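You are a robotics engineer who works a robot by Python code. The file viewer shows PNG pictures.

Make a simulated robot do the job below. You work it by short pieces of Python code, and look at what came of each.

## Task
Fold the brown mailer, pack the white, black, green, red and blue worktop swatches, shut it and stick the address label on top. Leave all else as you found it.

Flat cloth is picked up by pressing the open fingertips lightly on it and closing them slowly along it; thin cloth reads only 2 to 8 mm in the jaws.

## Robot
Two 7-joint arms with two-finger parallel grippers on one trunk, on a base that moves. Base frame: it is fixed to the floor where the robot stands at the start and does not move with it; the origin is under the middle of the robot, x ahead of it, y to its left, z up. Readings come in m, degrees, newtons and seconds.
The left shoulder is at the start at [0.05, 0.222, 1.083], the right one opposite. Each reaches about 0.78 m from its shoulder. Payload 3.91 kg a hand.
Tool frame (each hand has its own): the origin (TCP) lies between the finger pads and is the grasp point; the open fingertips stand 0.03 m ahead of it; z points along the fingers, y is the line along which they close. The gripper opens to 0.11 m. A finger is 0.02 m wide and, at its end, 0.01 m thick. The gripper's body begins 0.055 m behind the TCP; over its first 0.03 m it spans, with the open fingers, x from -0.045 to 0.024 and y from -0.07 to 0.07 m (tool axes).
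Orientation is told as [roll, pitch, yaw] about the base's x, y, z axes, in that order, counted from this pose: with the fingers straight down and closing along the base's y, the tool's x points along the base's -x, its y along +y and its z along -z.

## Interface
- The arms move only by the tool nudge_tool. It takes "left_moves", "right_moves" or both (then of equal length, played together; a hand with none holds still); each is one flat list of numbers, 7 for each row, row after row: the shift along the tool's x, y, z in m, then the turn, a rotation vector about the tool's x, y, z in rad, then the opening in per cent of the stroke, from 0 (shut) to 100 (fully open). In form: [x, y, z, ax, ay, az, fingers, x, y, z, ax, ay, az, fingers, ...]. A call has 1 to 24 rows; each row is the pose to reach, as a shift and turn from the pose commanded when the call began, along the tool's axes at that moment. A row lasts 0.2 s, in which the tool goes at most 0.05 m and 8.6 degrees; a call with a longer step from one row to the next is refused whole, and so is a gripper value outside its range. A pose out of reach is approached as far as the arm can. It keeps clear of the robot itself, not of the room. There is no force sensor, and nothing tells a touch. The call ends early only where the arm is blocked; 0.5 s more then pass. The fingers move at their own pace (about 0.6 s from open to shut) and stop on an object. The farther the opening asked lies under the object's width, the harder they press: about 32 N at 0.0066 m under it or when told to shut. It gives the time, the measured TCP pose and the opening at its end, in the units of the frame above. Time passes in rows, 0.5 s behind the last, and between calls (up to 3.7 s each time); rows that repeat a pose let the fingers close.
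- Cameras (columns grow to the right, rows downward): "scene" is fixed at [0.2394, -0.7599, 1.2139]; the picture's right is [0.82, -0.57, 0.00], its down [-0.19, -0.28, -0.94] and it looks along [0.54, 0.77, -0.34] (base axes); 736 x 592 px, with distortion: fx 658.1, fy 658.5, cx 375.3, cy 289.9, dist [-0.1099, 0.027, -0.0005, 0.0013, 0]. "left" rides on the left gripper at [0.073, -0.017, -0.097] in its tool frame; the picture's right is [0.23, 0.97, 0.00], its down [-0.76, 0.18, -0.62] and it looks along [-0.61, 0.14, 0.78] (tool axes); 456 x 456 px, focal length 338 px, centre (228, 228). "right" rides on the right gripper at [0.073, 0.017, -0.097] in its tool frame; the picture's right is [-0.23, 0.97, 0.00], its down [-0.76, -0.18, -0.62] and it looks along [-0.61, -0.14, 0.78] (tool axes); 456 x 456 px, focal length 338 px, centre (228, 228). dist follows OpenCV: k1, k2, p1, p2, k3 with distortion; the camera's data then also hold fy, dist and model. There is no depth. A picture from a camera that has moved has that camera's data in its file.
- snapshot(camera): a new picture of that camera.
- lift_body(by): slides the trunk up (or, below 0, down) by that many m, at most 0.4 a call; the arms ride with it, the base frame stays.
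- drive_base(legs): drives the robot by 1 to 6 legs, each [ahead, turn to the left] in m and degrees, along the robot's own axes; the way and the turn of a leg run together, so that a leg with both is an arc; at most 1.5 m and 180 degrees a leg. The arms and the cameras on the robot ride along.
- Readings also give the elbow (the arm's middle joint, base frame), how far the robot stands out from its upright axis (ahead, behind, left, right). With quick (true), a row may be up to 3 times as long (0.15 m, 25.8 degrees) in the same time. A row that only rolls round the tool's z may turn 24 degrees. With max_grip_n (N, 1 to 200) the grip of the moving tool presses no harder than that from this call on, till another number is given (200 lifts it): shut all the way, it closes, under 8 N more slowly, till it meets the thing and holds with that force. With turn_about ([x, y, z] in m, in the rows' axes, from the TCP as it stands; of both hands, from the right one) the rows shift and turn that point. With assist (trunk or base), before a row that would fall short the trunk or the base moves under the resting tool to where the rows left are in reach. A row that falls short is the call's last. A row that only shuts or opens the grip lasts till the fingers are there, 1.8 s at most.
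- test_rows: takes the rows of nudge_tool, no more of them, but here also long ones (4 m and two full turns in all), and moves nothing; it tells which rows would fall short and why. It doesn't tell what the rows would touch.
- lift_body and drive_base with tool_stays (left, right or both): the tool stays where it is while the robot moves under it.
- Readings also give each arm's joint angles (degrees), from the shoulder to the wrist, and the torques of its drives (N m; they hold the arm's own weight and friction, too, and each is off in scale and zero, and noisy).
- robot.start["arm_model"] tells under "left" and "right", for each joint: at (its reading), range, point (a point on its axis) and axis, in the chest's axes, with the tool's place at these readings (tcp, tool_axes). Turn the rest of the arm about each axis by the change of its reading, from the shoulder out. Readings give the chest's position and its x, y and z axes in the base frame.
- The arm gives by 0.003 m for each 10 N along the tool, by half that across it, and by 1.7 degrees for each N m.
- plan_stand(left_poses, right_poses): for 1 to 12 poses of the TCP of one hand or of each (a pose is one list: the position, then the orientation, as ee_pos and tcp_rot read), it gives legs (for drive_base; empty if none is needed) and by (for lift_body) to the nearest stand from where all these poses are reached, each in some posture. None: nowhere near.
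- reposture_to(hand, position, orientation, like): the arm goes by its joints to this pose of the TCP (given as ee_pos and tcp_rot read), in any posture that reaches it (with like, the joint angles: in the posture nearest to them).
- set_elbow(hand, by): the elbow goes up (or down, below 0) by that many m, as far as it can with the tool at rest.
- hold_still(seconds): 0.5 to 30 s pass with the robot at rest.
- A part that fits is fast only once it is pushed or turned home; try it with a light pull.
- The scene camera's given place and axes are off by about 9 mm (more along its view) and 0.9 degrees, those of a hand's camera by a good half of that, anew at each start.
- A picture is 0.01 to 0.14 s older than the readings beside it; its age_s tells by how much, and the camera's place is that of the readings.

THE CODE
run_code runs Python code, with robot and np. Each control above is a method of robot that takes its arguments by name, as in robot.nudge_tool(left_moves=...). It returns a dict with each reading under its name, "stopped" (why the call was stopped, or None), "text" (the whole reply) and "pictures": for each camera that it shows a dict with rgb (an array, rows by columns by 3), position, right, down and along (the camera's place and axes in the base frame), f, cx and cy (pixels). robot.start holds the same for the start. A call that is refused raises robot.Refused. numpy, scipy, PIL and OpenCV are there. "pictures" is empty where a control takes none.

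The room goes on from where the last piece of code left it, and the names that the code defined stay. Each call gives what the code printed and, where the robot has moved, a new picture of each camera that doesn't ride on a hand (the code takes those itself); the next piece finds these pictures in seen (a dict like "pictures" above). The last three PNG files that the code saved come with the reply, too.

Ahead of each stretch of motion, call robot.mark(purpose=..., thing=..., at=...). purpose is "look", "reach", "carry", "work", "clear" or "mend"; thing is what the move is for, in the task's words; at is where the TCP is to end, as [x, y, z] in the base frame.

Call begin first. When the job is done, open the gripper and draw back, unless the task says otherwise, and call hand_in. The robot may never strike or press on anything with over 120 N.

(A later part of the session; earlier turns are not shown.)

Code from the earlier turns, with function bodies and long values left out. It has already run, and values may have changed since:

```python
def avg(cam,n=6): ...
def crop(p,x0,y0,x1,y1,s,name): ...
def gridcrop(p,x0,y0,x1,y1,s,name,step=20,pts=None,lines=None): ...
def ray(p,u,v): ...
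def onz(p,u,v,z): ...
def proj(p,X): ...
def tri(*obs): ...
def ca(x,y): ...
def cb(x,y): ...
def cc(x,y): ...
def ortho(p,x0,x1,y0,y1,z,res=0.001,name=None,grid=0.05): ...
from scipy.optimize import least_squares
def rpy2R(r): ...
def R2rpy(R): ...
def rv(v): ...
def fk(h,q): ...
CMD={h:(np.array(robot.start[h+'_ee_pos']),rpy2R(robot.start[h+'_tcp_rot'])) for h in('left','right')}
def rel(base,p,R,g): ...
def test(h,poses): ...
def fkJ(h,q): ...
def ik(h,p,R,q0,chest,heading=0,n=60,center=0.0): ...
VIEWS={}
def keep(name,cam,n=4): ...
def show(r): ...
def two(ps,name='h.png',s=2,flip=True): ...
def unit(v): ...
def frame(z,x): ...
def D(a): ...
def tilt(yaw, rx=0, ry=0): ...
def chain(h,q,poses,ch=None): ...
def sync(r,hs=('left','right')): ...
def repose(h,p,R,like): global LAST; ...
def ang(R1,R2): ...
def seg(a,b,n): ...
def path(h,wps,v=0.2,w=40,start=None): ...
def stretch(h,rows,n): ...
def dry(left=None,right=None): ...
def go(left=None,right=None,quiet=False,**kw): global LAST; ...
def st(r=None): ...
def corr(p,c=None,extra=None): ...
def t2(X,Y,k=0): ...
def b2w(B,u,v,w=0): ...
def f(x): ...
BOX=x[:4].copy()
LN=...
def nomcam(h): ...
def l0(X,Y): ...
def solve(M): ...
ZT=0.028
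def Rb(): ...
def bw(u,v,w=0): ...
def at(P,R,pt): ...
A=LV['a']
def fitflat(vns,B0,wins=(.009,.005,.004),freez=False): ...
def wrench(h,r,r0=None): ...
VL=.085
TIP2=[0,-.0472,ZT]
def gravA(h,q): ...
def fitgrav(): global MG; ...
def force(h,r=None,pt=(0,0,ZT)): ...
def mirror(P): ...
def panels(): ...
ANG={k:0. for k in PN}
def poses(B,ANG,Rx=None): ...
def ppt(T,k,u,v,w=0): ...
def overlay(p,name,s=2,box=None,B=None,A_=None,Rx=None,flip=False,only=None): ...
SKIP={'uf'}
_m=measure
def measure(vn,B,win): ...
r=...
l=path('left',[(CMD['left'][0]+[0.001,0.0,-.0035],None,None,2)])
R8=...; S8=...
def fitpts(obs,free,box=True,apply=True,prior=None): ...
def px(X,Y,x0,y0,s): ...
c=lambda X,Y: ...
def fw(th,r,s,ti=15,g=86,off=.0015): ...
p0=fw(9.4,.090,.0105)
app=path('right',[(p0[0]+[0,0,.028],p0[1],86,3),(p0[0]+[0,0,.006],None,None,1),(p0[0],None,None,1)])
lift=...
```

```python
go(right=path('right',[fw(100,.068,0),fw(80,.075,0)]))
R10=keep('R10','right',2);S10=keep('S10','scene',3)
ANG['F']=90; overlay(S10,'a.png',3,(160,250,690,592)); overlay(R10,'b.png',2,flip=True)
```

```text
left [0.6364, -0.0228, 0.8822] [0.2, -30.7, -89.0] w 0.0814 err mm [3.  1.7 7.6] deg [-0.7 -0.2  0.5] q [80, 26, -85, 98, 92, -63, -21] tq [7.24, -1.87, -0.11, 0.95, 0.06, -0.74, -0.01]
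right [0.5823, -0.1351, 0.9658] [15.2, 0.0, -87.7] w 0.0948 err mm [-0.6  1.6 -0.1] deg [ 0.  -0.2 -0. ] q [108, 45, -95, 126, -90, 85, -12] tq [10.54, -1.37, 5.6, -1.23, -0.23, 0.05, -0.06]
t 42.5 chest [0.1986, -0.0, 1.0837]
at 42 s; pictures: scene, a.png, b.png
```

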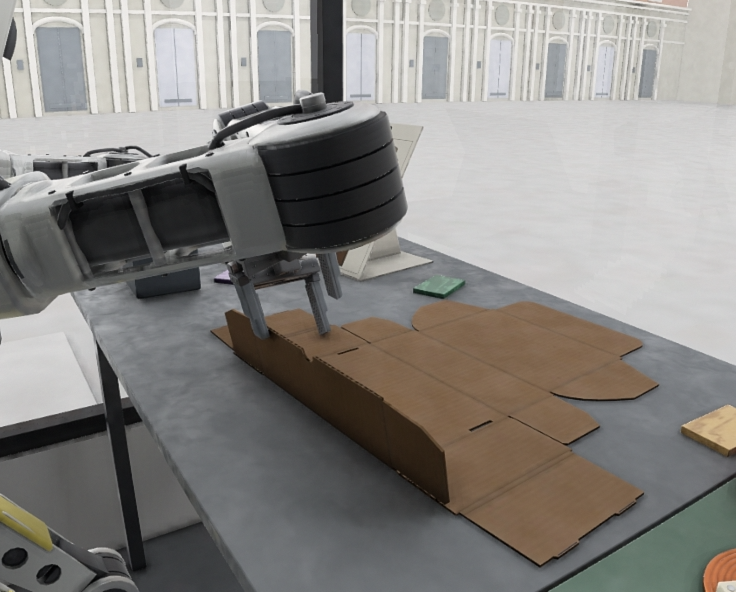

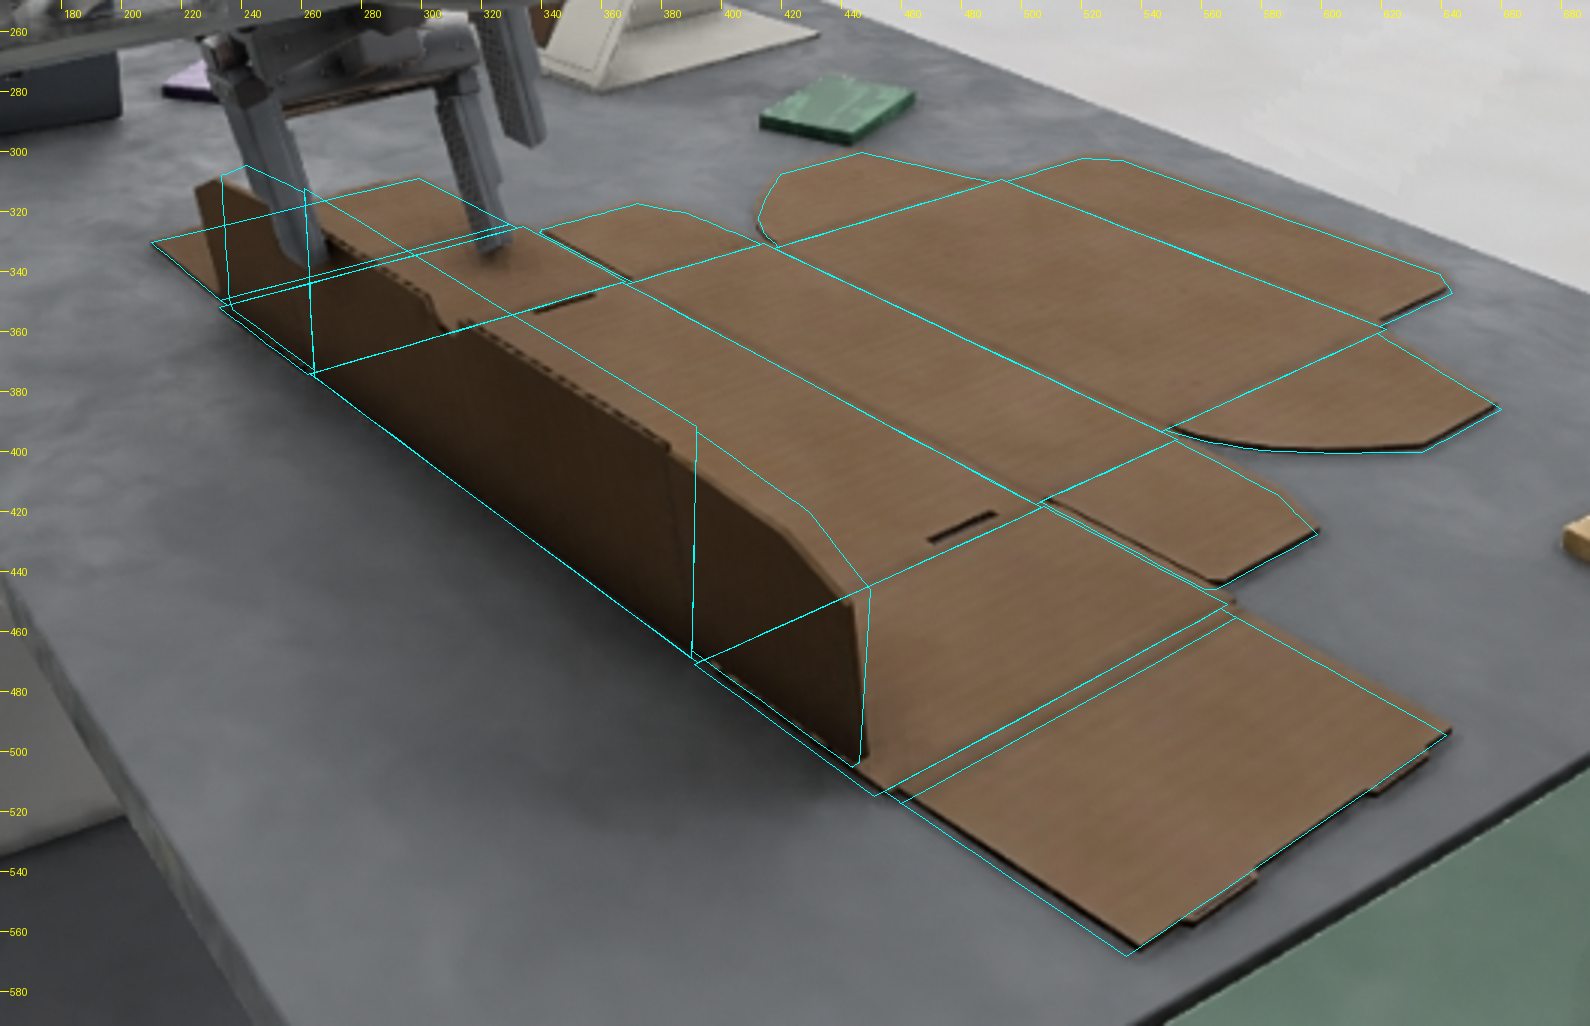

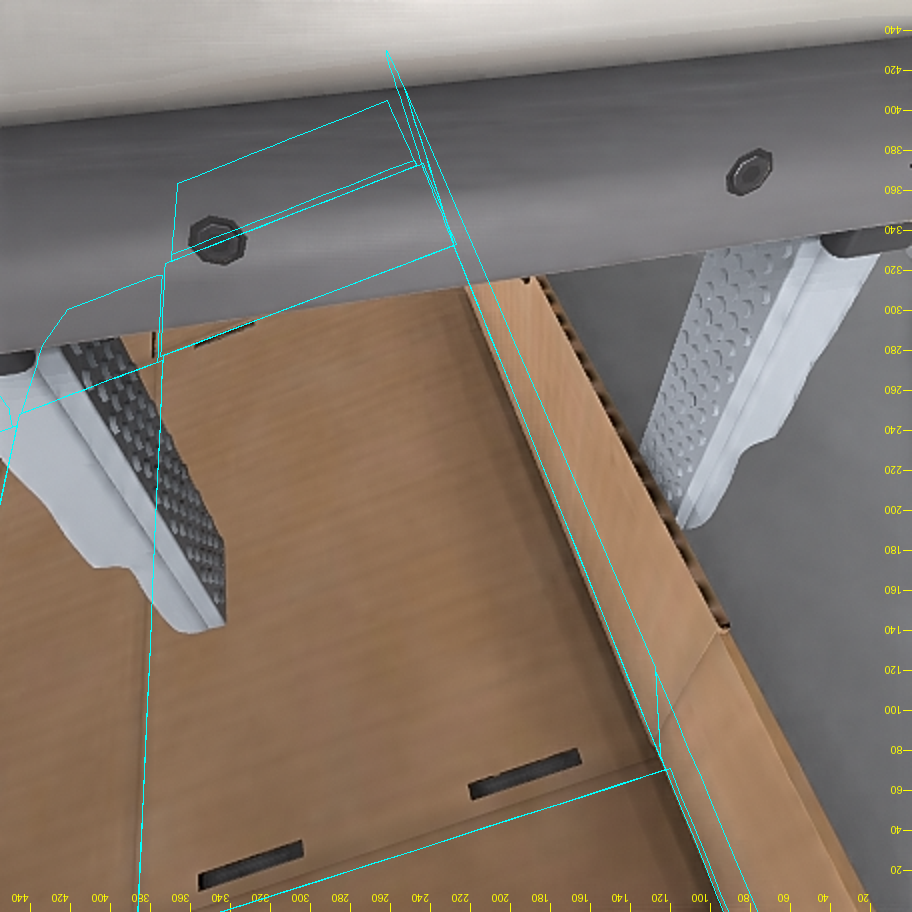

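```python
go(right=path('right',[fw(66,.085,0.012),fw(55,.088,0.012)]))
R11=keep('R11','right',2);S11=keep('S11','scene',3)
BOX[:]=fitflat(['S11'],BOX)
ANG['F']=70; overlay(S11,'a.png',3,(160,250,690,592)); overlay(R11,'b.png',2,flip=True)
```

```text
left [0.6364, -0.0228, 0.8822] [0.2, -30.7, -89.0] w 0.0814 err mm [3.  1.7 7.6] deg [-0.7 -0.2  0.5] q [80, 26, -85, 98, 92, -63, -21] tq [7.44, -1.96, -0.06, 0.77, 0.08, -0.77, -0.02]
right [0.549, -0.1382, 0.9515] [15.2, 0.0, -87.7] w 0.0945 err mm [ 0.2 -0.1 -0.4] deg [ 0.  -0.2 -0. ] q [107, 47, -96, 134, -92, 85, -6] tq [8.58, -0.81, 5.04, -1.2, -0.07, 0.17, -0.12]
t 43.3 chest [0.1985, -0.0, 1.0837]
['S11'] [ 0.6451 -0.2192  0.8545  0.0479] yaw deg 2.74 res 0.22 [217]
at 43 s; pictures: scene, a.png, b.png
```

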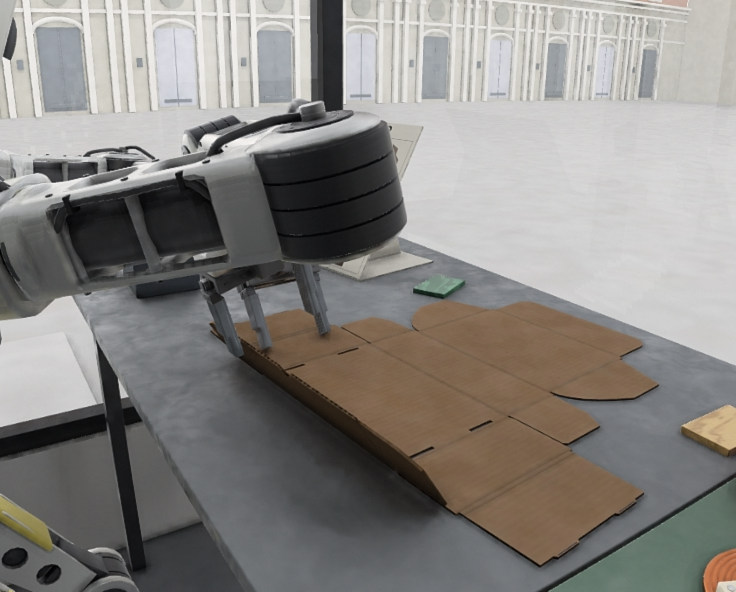

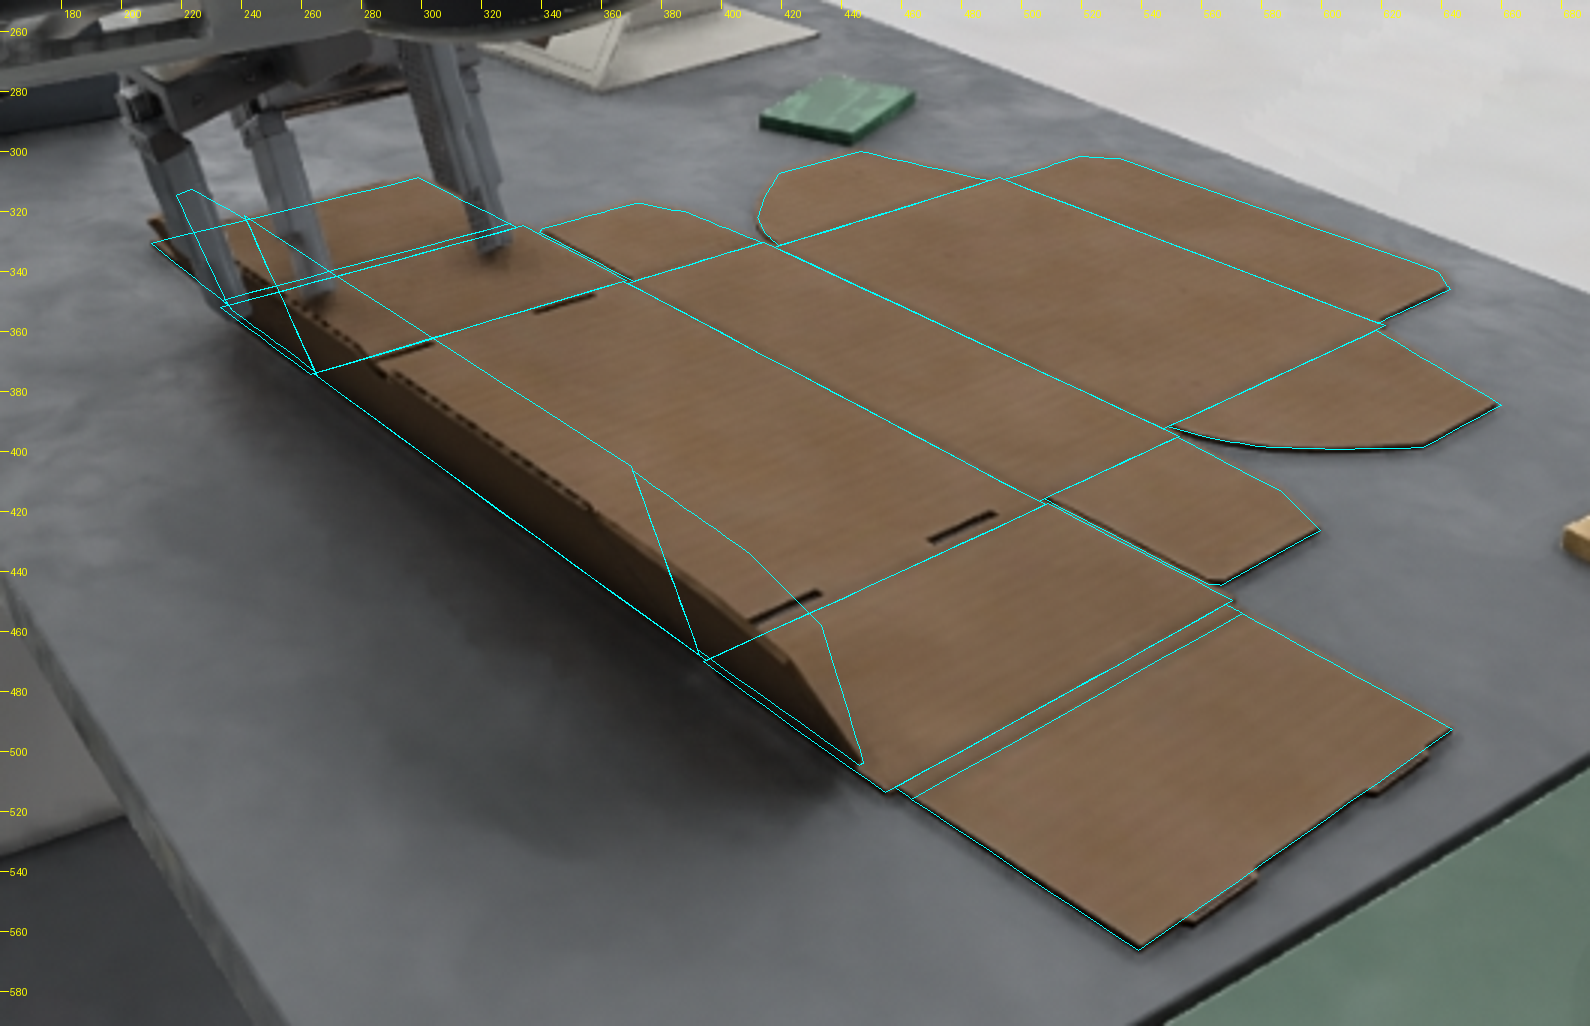

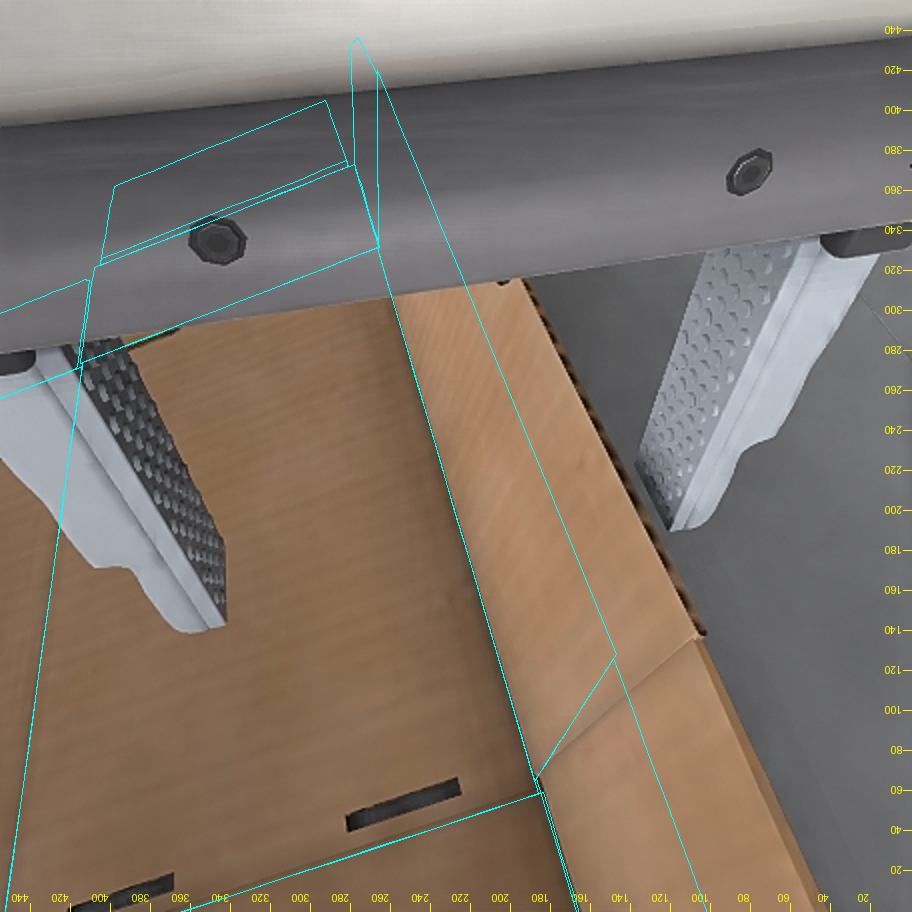

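```python
Rh=Rb()@tilt(-90,-30); Ph=at(bw(0,0.24,-0.0075),Rh,[.0097,0,ZT])
l=path('left',[(CMD['left'][0]+[0.001,0.004,.013],None,None,1),(Ph+[0,-.004,.014],Rh,85,1),(Ph+[0,0,.007],None,None,1),(Ph,None,None,1)])
r=path('right',[fw(*a) for a in((62,.080,.012),(76,.070,.003),(92,.066,0),(110,.066,0),(128,.066,0),(145,.066,0))])
if 'short' not in dry(l) and 'short' not in dry(right=r):
    robot.mark(purpose='reach',thing='brown mailer',at=Ph.tolist())
    go(l,quiet=True)
    robot.mark(purpose='work',thing='brown mailer',at=fw(177,.066,0)[0].tolist())
    go(right=r); print(force('left'),force('right',pt=TIP2))
    if np.linalg.norm(force('right',pt=TIP2))<8:
        go(right=path('right',[fw(156,.066,0),fw(164,.066,0)])); F=force('right',pt=TIP2); print(F)
        if np.linalg.norm(F)<9:
            go(right=path('right',[fw(172,.066,0),fw(177,.066,0)])); print(force('right',pt=TIP2))
    R12=keep('R12','right',1);L12=keep('L12','left',1); two([L12,R12])
```

```text
dry 4 rows: every row is in reach
dry 6 rows: every row is in reach
left [0.6342, 0.0271, 0.8844] [0.2, -30.5, -87.1] w 0.0934 err mm [0.8 1.  8.3] deg [-0.5 -0.2  0.3] q [80, 36, -84, 103, 93, -63, -23] tq [7.9, -0.49, 1.25, -0.06, -0.22, -0.69, -0.08]
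right [0.6503, -0.1335, 0.9374] [14.0, 0.0, -87.0] w 0.0957 err mm [-1.6  0.3  6. ] deg [-0.1  1.   0.3] q [102, 40, -98, 110, -94, 81, -23] tq [8.93, -1.33, 4.24, -2.77, -1.78, -0.86, -0.09]
t 46.1 chest [0.1962, 0.0001, 1.0842]
[ -0.1   0.4 -12.9] [ 8.1  2.2 -9.9]
at 47 s; pictures: scene, h.png
```

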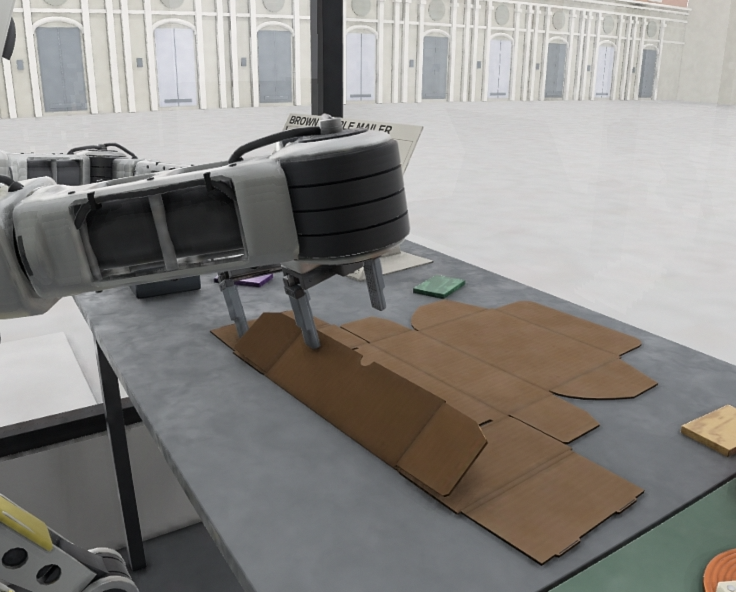

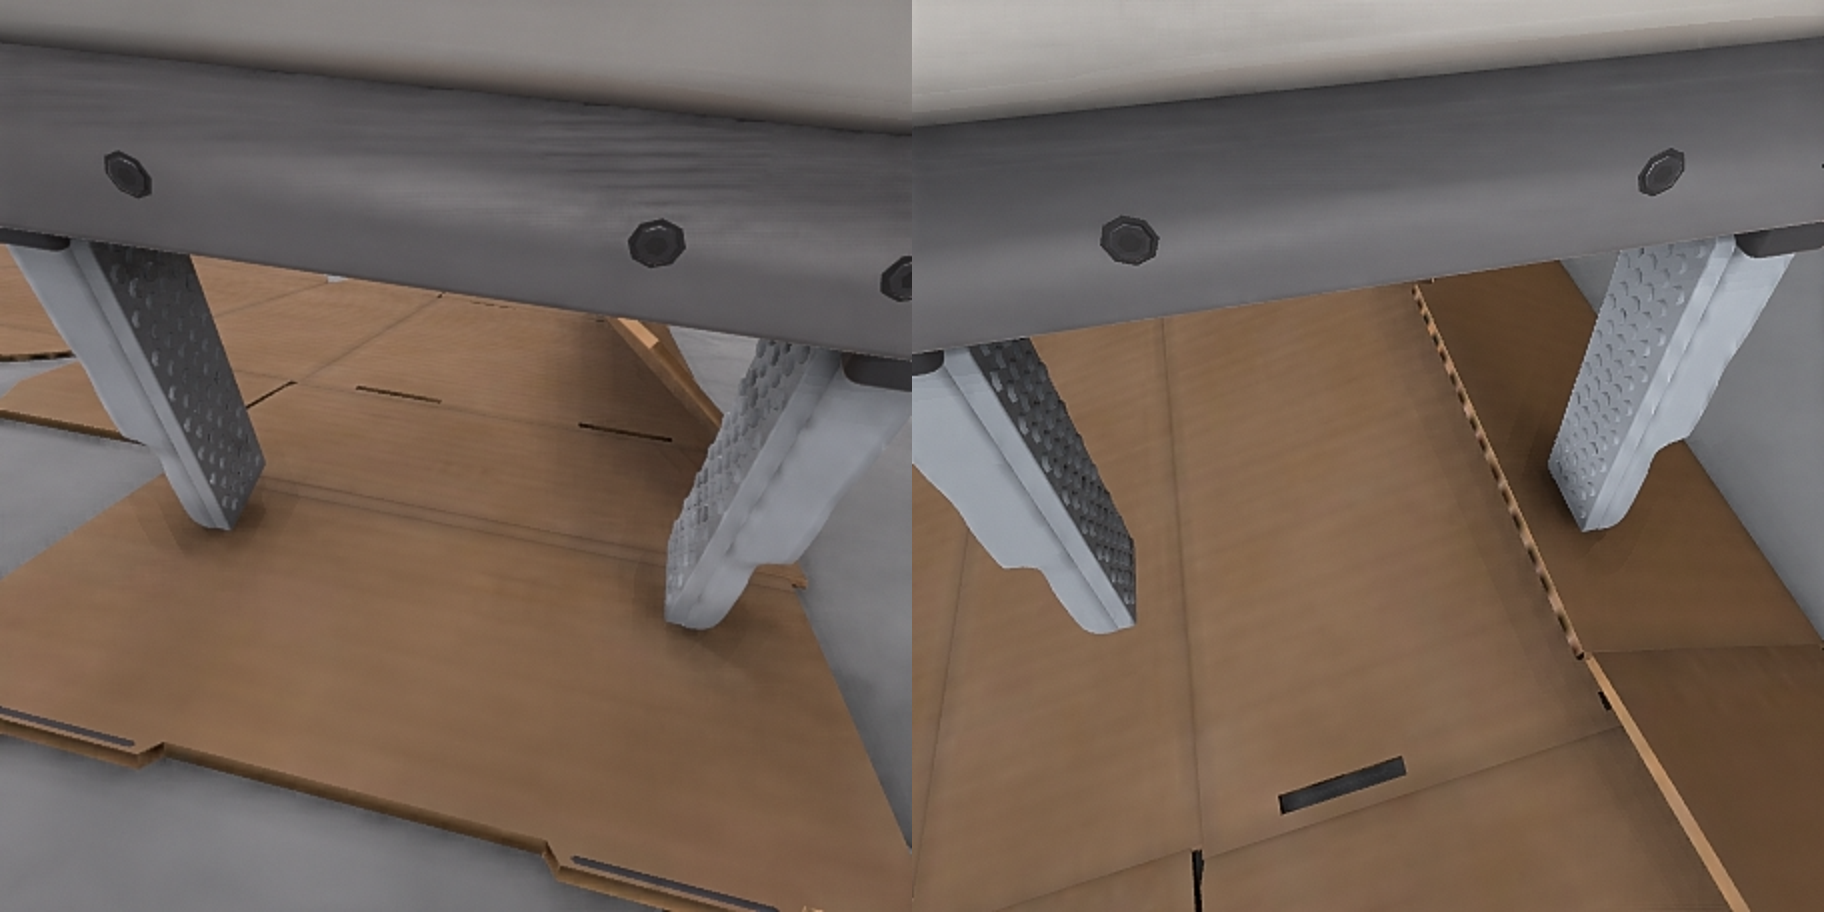

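```python
S12=keep('S12','scene',3); BOX[:]=fitflat(['S12'],BOX)
ANG['F']=135; overlay(S12,'a.png',3,(160,250,690,592)); overlay(R12,'b.png',2,flip=True)
gridcrop(L12,100,0,456,120,4,'c.png')
```

```text
['S12'] [ 0.6459 -0.2185  0.8545  0.0536] yaw deg 3.07 res 0.23 [209]
at 47 s; pictures: a.png, b.png, c.png
```

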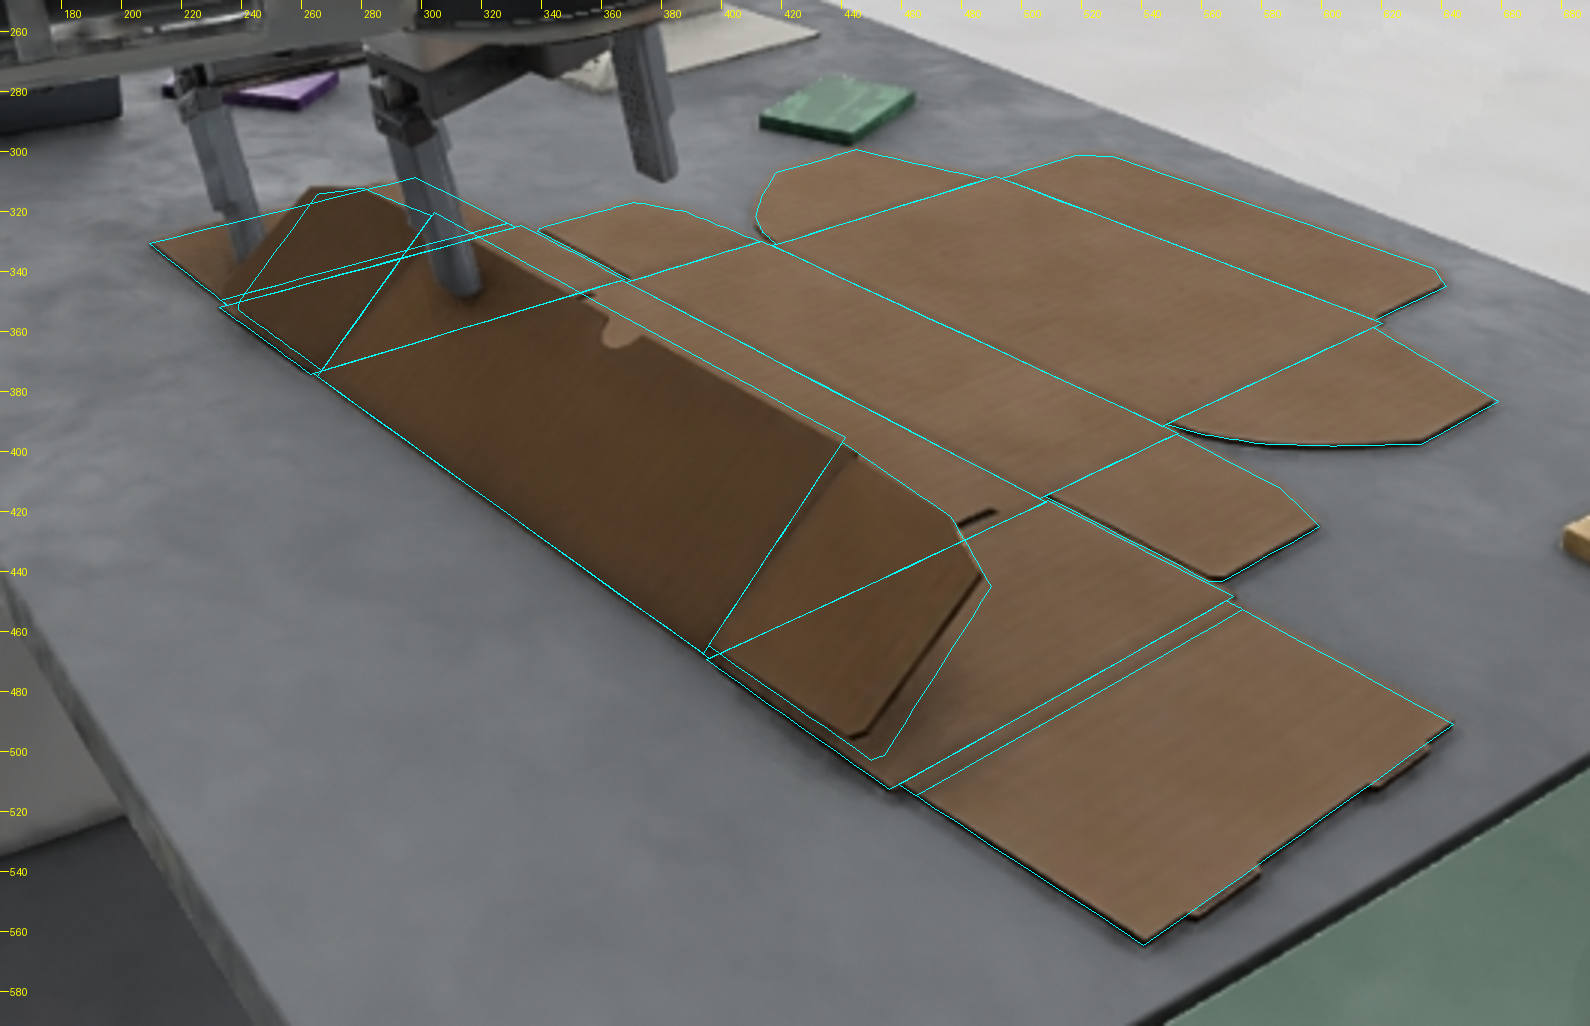

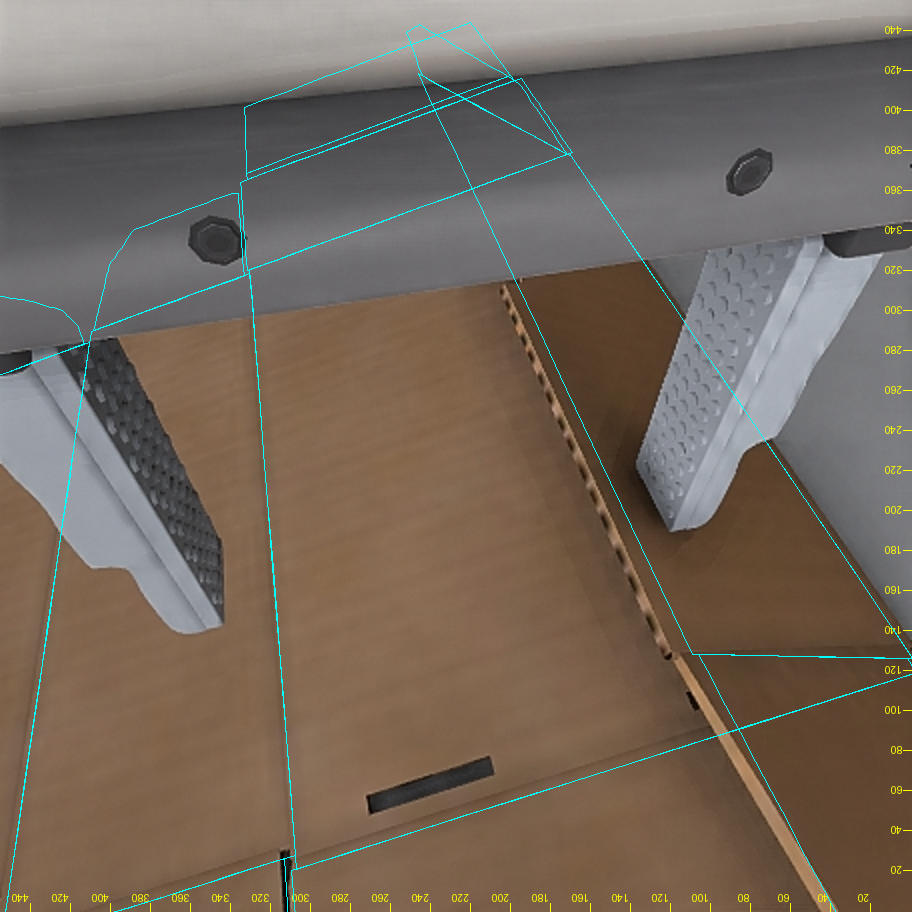

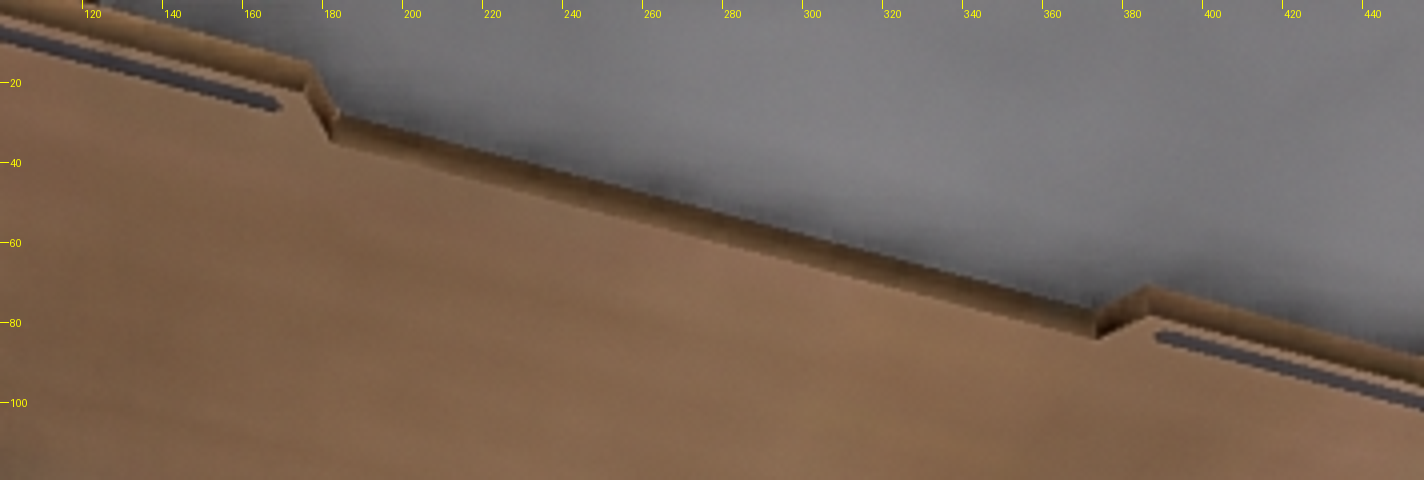

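```python
r=robot.hold_still(seconds=15); LAST=r; print(force('right',pt=TIP2))
go(right=path('right',[fw(*a) for a in((125,.066,0),(103,.068,0),(82,.076,0.002),(64,.088,0.006))]))
R13=keep('R13','right',2);S13=keep('S13','scene',3)
ANG['F']=66; overlay(S13,'a.png',3,(160,250,690,592)); overlay(R13,'b.png',2,flip=True)
```

```text
[ 4.   1.7 -4.4]
left [0.6343, 0.0272, 0.8843] [0.1, -30.5, -87.1] w 0.0934 err mm [0.9 1.1 8.2] deg [-0.5 -0.1  0.2] q [80, 36, -84, 103, 93, -63, -23] tq [8.11, -0.23, 1.17, -0.94, -0.62, -0.53, -0.04]
right [0.5617, -0.1377, 0.9653] [15.4, 0.0, -87.2] w 0.0948 err mm [0.9 0.2 0.4] deg [ 0.  -0.4 -0.3] q [108, 47, -95, 130, -90, 86, -9] tq [8.81, -1.19, 4.77, -1.35, -0.08, 0.12, -0.17]
t 63.8 chest [0.1986, -0.0011, 1.0856]
at 64 s; pictures: scene, a.png, b.png
```

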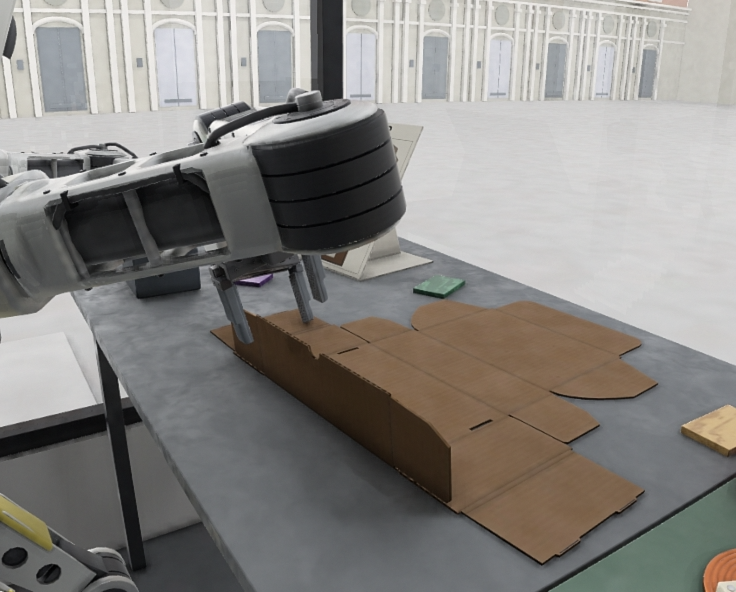

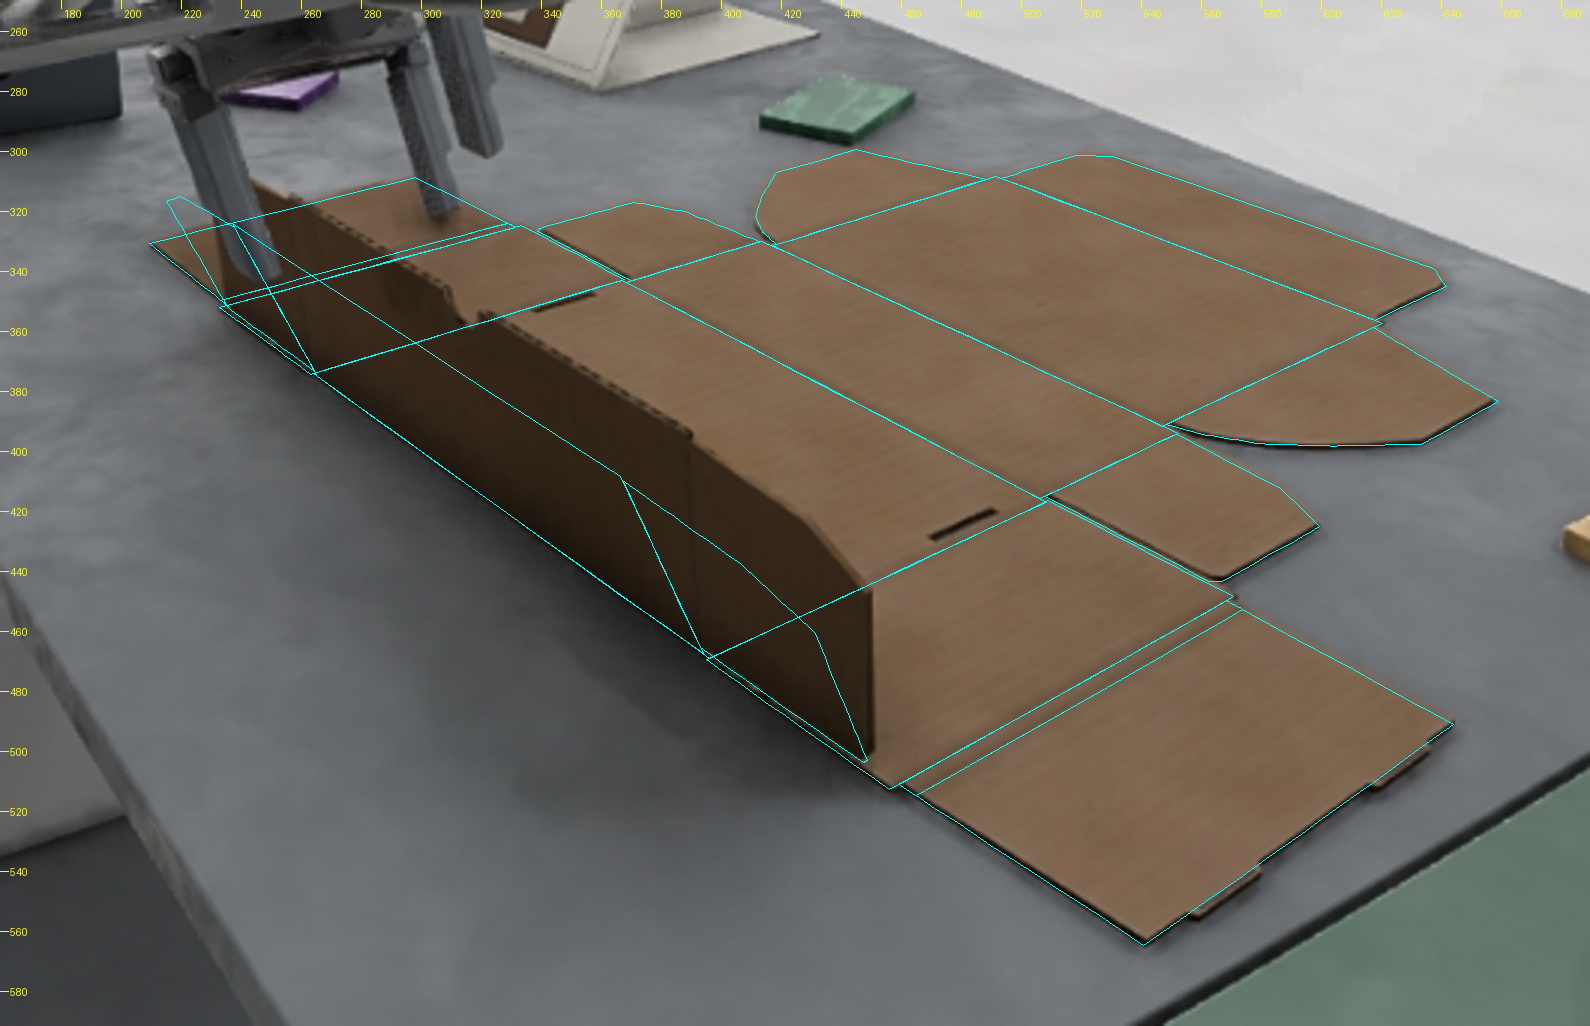

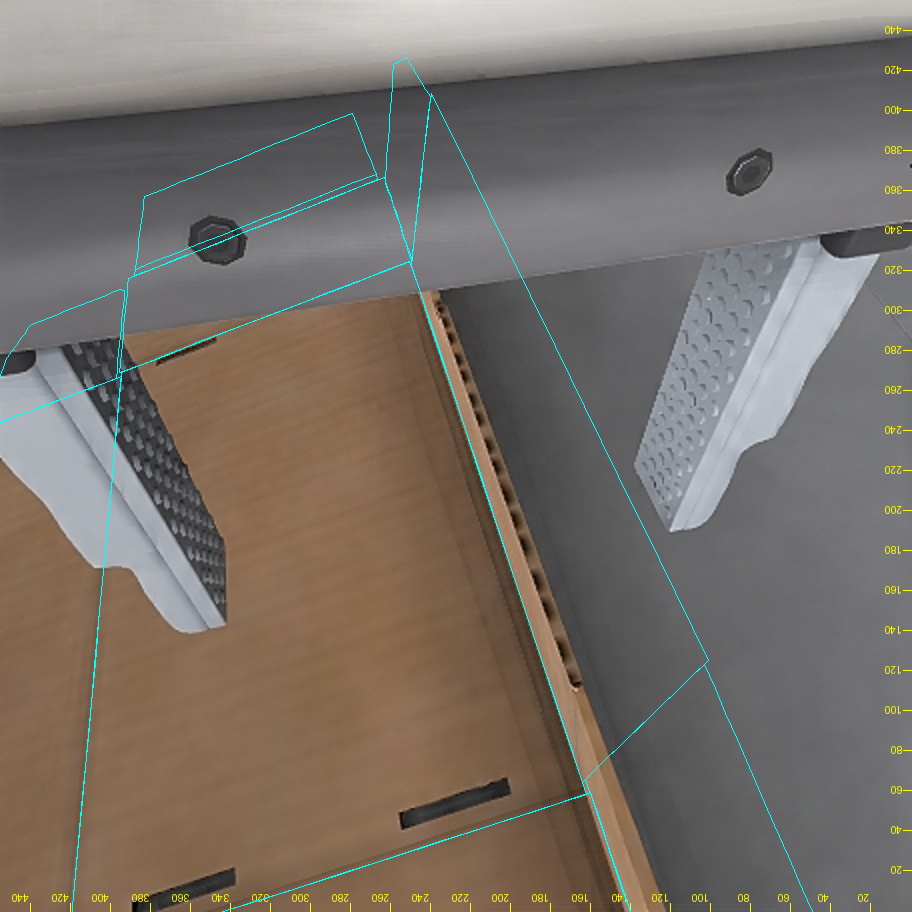

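```python
ANG['F']=87
fitpts([('S13','F',(-.1639,-.124,0),c(690,431)),('S13','eFR',(-.1455,-.2013,0),c(870,590)),('R13','F',(-.1639,.124,0),t2(577,686))],['F','eFR'],box=False)
def earpose(s,phi,d=.048,w=None,z=.052,yaw=-90):
    """front ear on side s; the far finger pushes, the near one stays outside the wall"""
    f=D(phi); e=np.array([np.sin(f),s*np.cos(f)]); n=np.array([-np.cos(f),s*np.sin(f)])
    H=np.array([-A-z/np.tan(D(ANG['F']))*1,s*.124]); cc_=H+d*e+(.0015+.006*abs(n[0])+.0097*abs(n[1]))*n
    up=cc_[0]-.006
    if w is None: w=up-(H[0]-.003)
    R=Rb()@tilt(yaw); return (at(bw(up-w/2,cc_[1],z),R,[0,0,ZT]),R,100*w/.1102,1)
p0=earpose(-1,-14,w=.062)
app=path('right',[(CMD['right'][0]+[0,-.03,.022],None,80,1),(p0[0]+[0,.03,.045],p0[1],p0[2]),(p0[0]+[0,0,.028],None,None,1),(p0[0],None,None,1)])
sw=path('right',[earpose(-1,f,w=.062) for f in(10,35,60,85,103)]+[earpose(-1,118,w=.052),earpose(-1,130),earpose(-1,140)],start=app[-1])
print([round(x[2]) for x in sw])
if 'short' not in dry(right=app+sw):
    robot.mark(purpose='reach',thing='brown mailer',at=p0[0].tolist())
    go(right=app,quiet=True)
    robot.mark(purpose='work',thing='brown mailer',at=sw[-1][0].tolist())
    go(right=sw); print(force('right'))
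    R14=keep('R14','right',1);S14=keep('S14','scene',1)
    ANG['eFR']=140; overlay(S14,'a.png',3,(160,250,690,592)); overlay(R14,'b.png',2,flip=True)
```

```text
{'F': np.float64(84.3), 'eFR': np.float64(0.6)} [ 0.6459 -0.2185  0.8545  0.0536] yaw 3.07 res [-0.7  0.   0.2  0.3 -0.1 -3.5]
[56, 56, 56, 56, 56, 47, 38, 34]
dry 17 rows: every row is in reach
left [0.6337, 0.0277, 0.8827] [0.1, -30.4, -86.9] w 0.0931 err mm [0.3 1.6 6.6] deg [-0.4 -0.1  0.4] q [80, 36, -84, 103, 93, -63, -22] tq [7.79, -1.26, 1.12, 0.06, -0.33, -0.56, -0.11]
right [0.581, -0.3165, 0.9344] [0.1, -0.2, -87.0] w 0.0368 err mm [ 0.   0.7 -0.1] deg [-0.2 -0.1 -0.1] q [107, 72, -101, 115, -83, 92, -50] tq [7.49, -2.41, 5.92, -0.01, 0.27, -0.24, -0.14]
t 68.0 chest [0.1989, -0.0002, 1.0824]
[-0.1  2.9 -0.5]
at 68 s; pictures: scene, a.png, b.png
```

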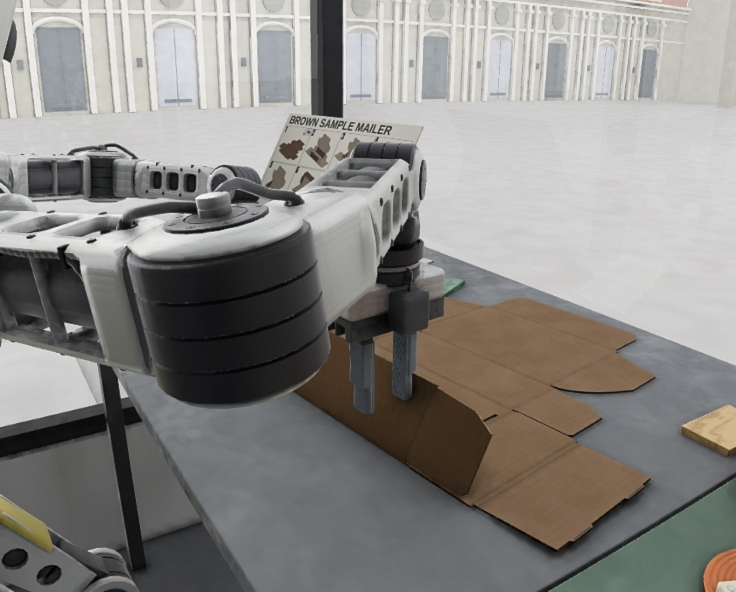

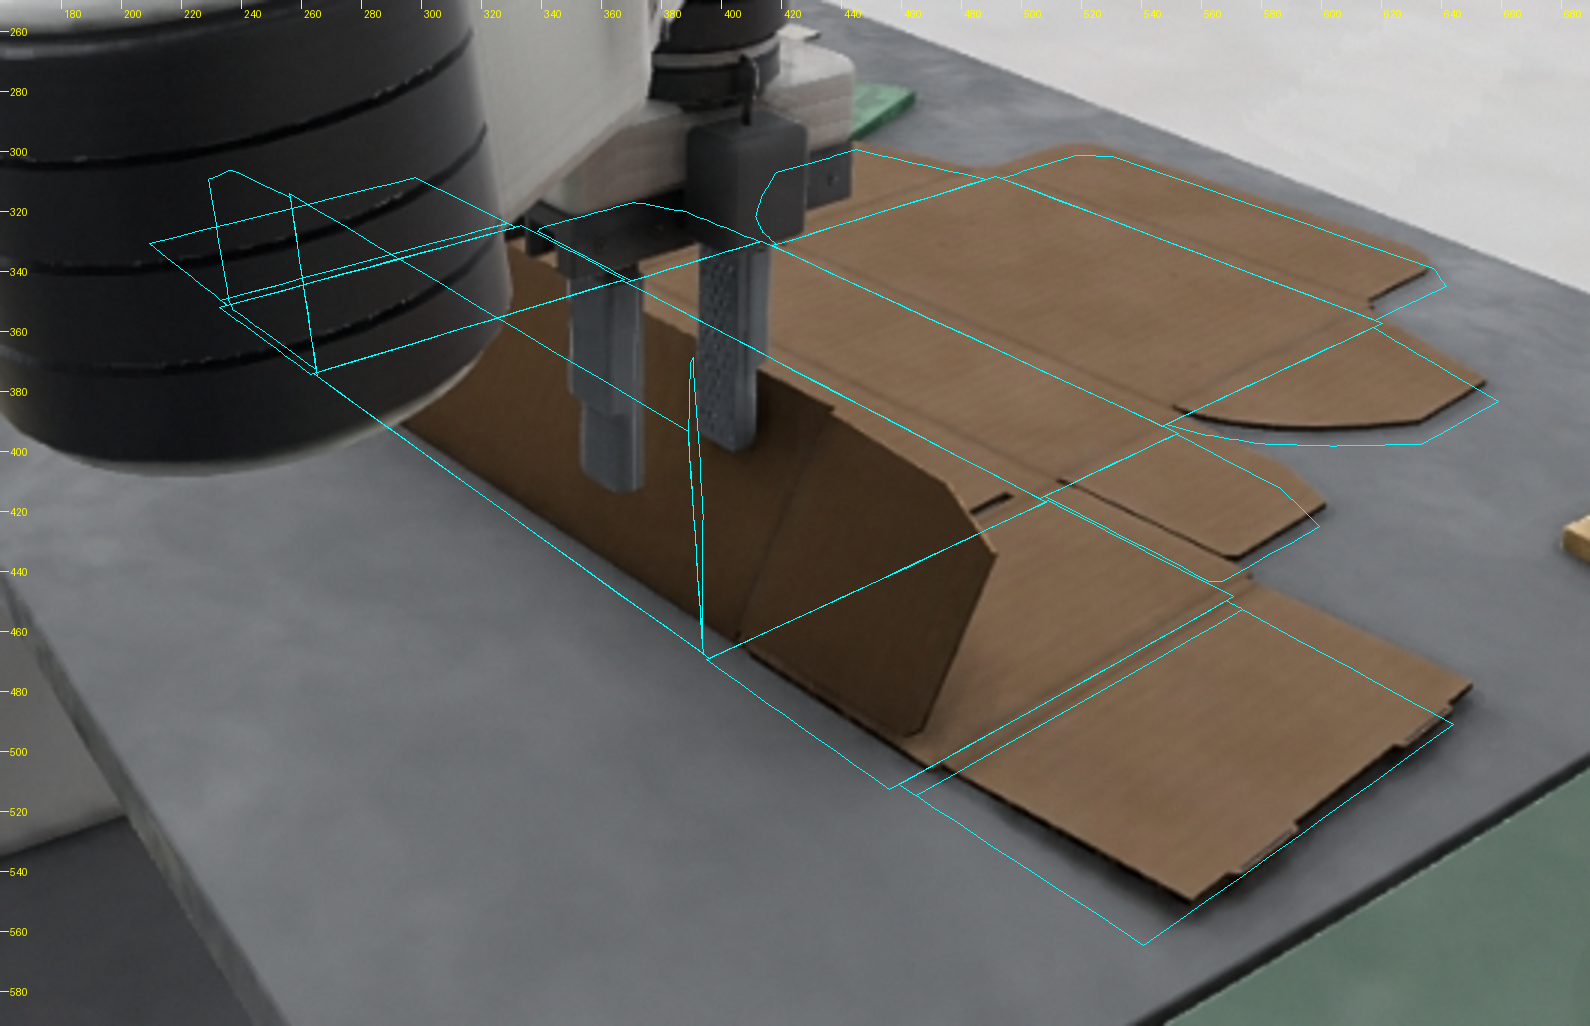

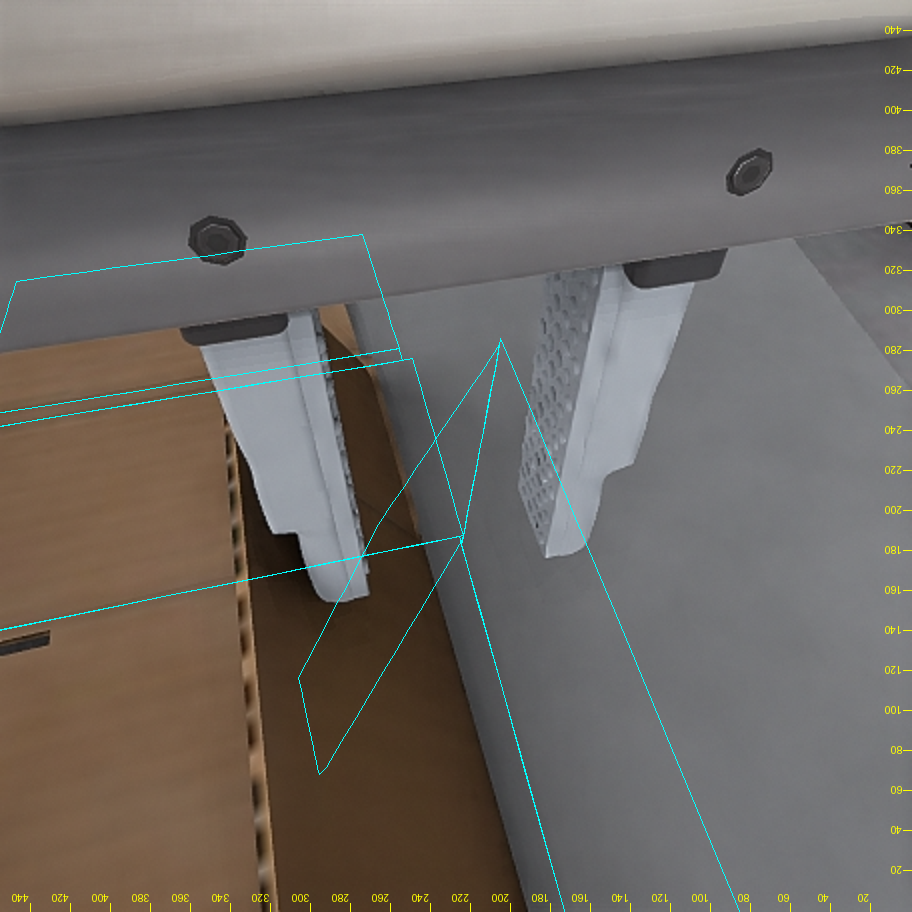

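```python
Rr=Rb()@tilt(-90)
r=path('right',[(at(bw(-.095,-.12,.066),Rr,[0,0,ZT]),Rr,40,2),(at(bw(-.104,-.145,.092),Rr,[0,0,ZT]),Rr,40,1),(at(bw(-.078,-.172,.096),Rr,[0,0,ZT]),Rr,40,1)])
robot.mark(purpose='mend',thing='brown mailer',at=r[-1][0].tolist())
go(right=r)
R15=keep('R15','right',2);S15=keep('S15','scene',3)
BOX[:]=fitflat(['S15'],BOX,wins=(.015,.009,.005,.004))
ANG['eFR']=0; ANG['F']=86; overlay(S15,'a.png',3,(160,250,690,592)); overlay(R15,'b.png',2,flip=True)
```

```text
left [0.6338, 0.0277, 0.8827] [0.1, -30.4, -86.9] w 0.0931 err mm [0.4 1.6 6.6] deg [-0.4 -0.1  0.4] q [80, 36, -84, 103, 93, -63, -22] tq [7.96, -0.78, 1.04, 0.11, -0.47, -0.48, -0.03]
right [0.5769, -0.3948, 0.9788] [0.1, -0.1, -86.9] w 0.0434 err mm [-0.4 -0.4  0.3] deg [-0.1 -0.1  0. ] q [110, 79, -96, 107, -82, 102, -65] tq [6.85, -3.08, 5.58, 0.1, 0.01, 0.11, -0.16]
t 69.4 chest [0.199, -0.0002, 1.0824]
['S15'] [ 0.6555 -0.2155  0.8545  0.0876] yaw deg 5.02 res 0.35 [153]
at 69 s; pictures: scene, a.png, b.png
```

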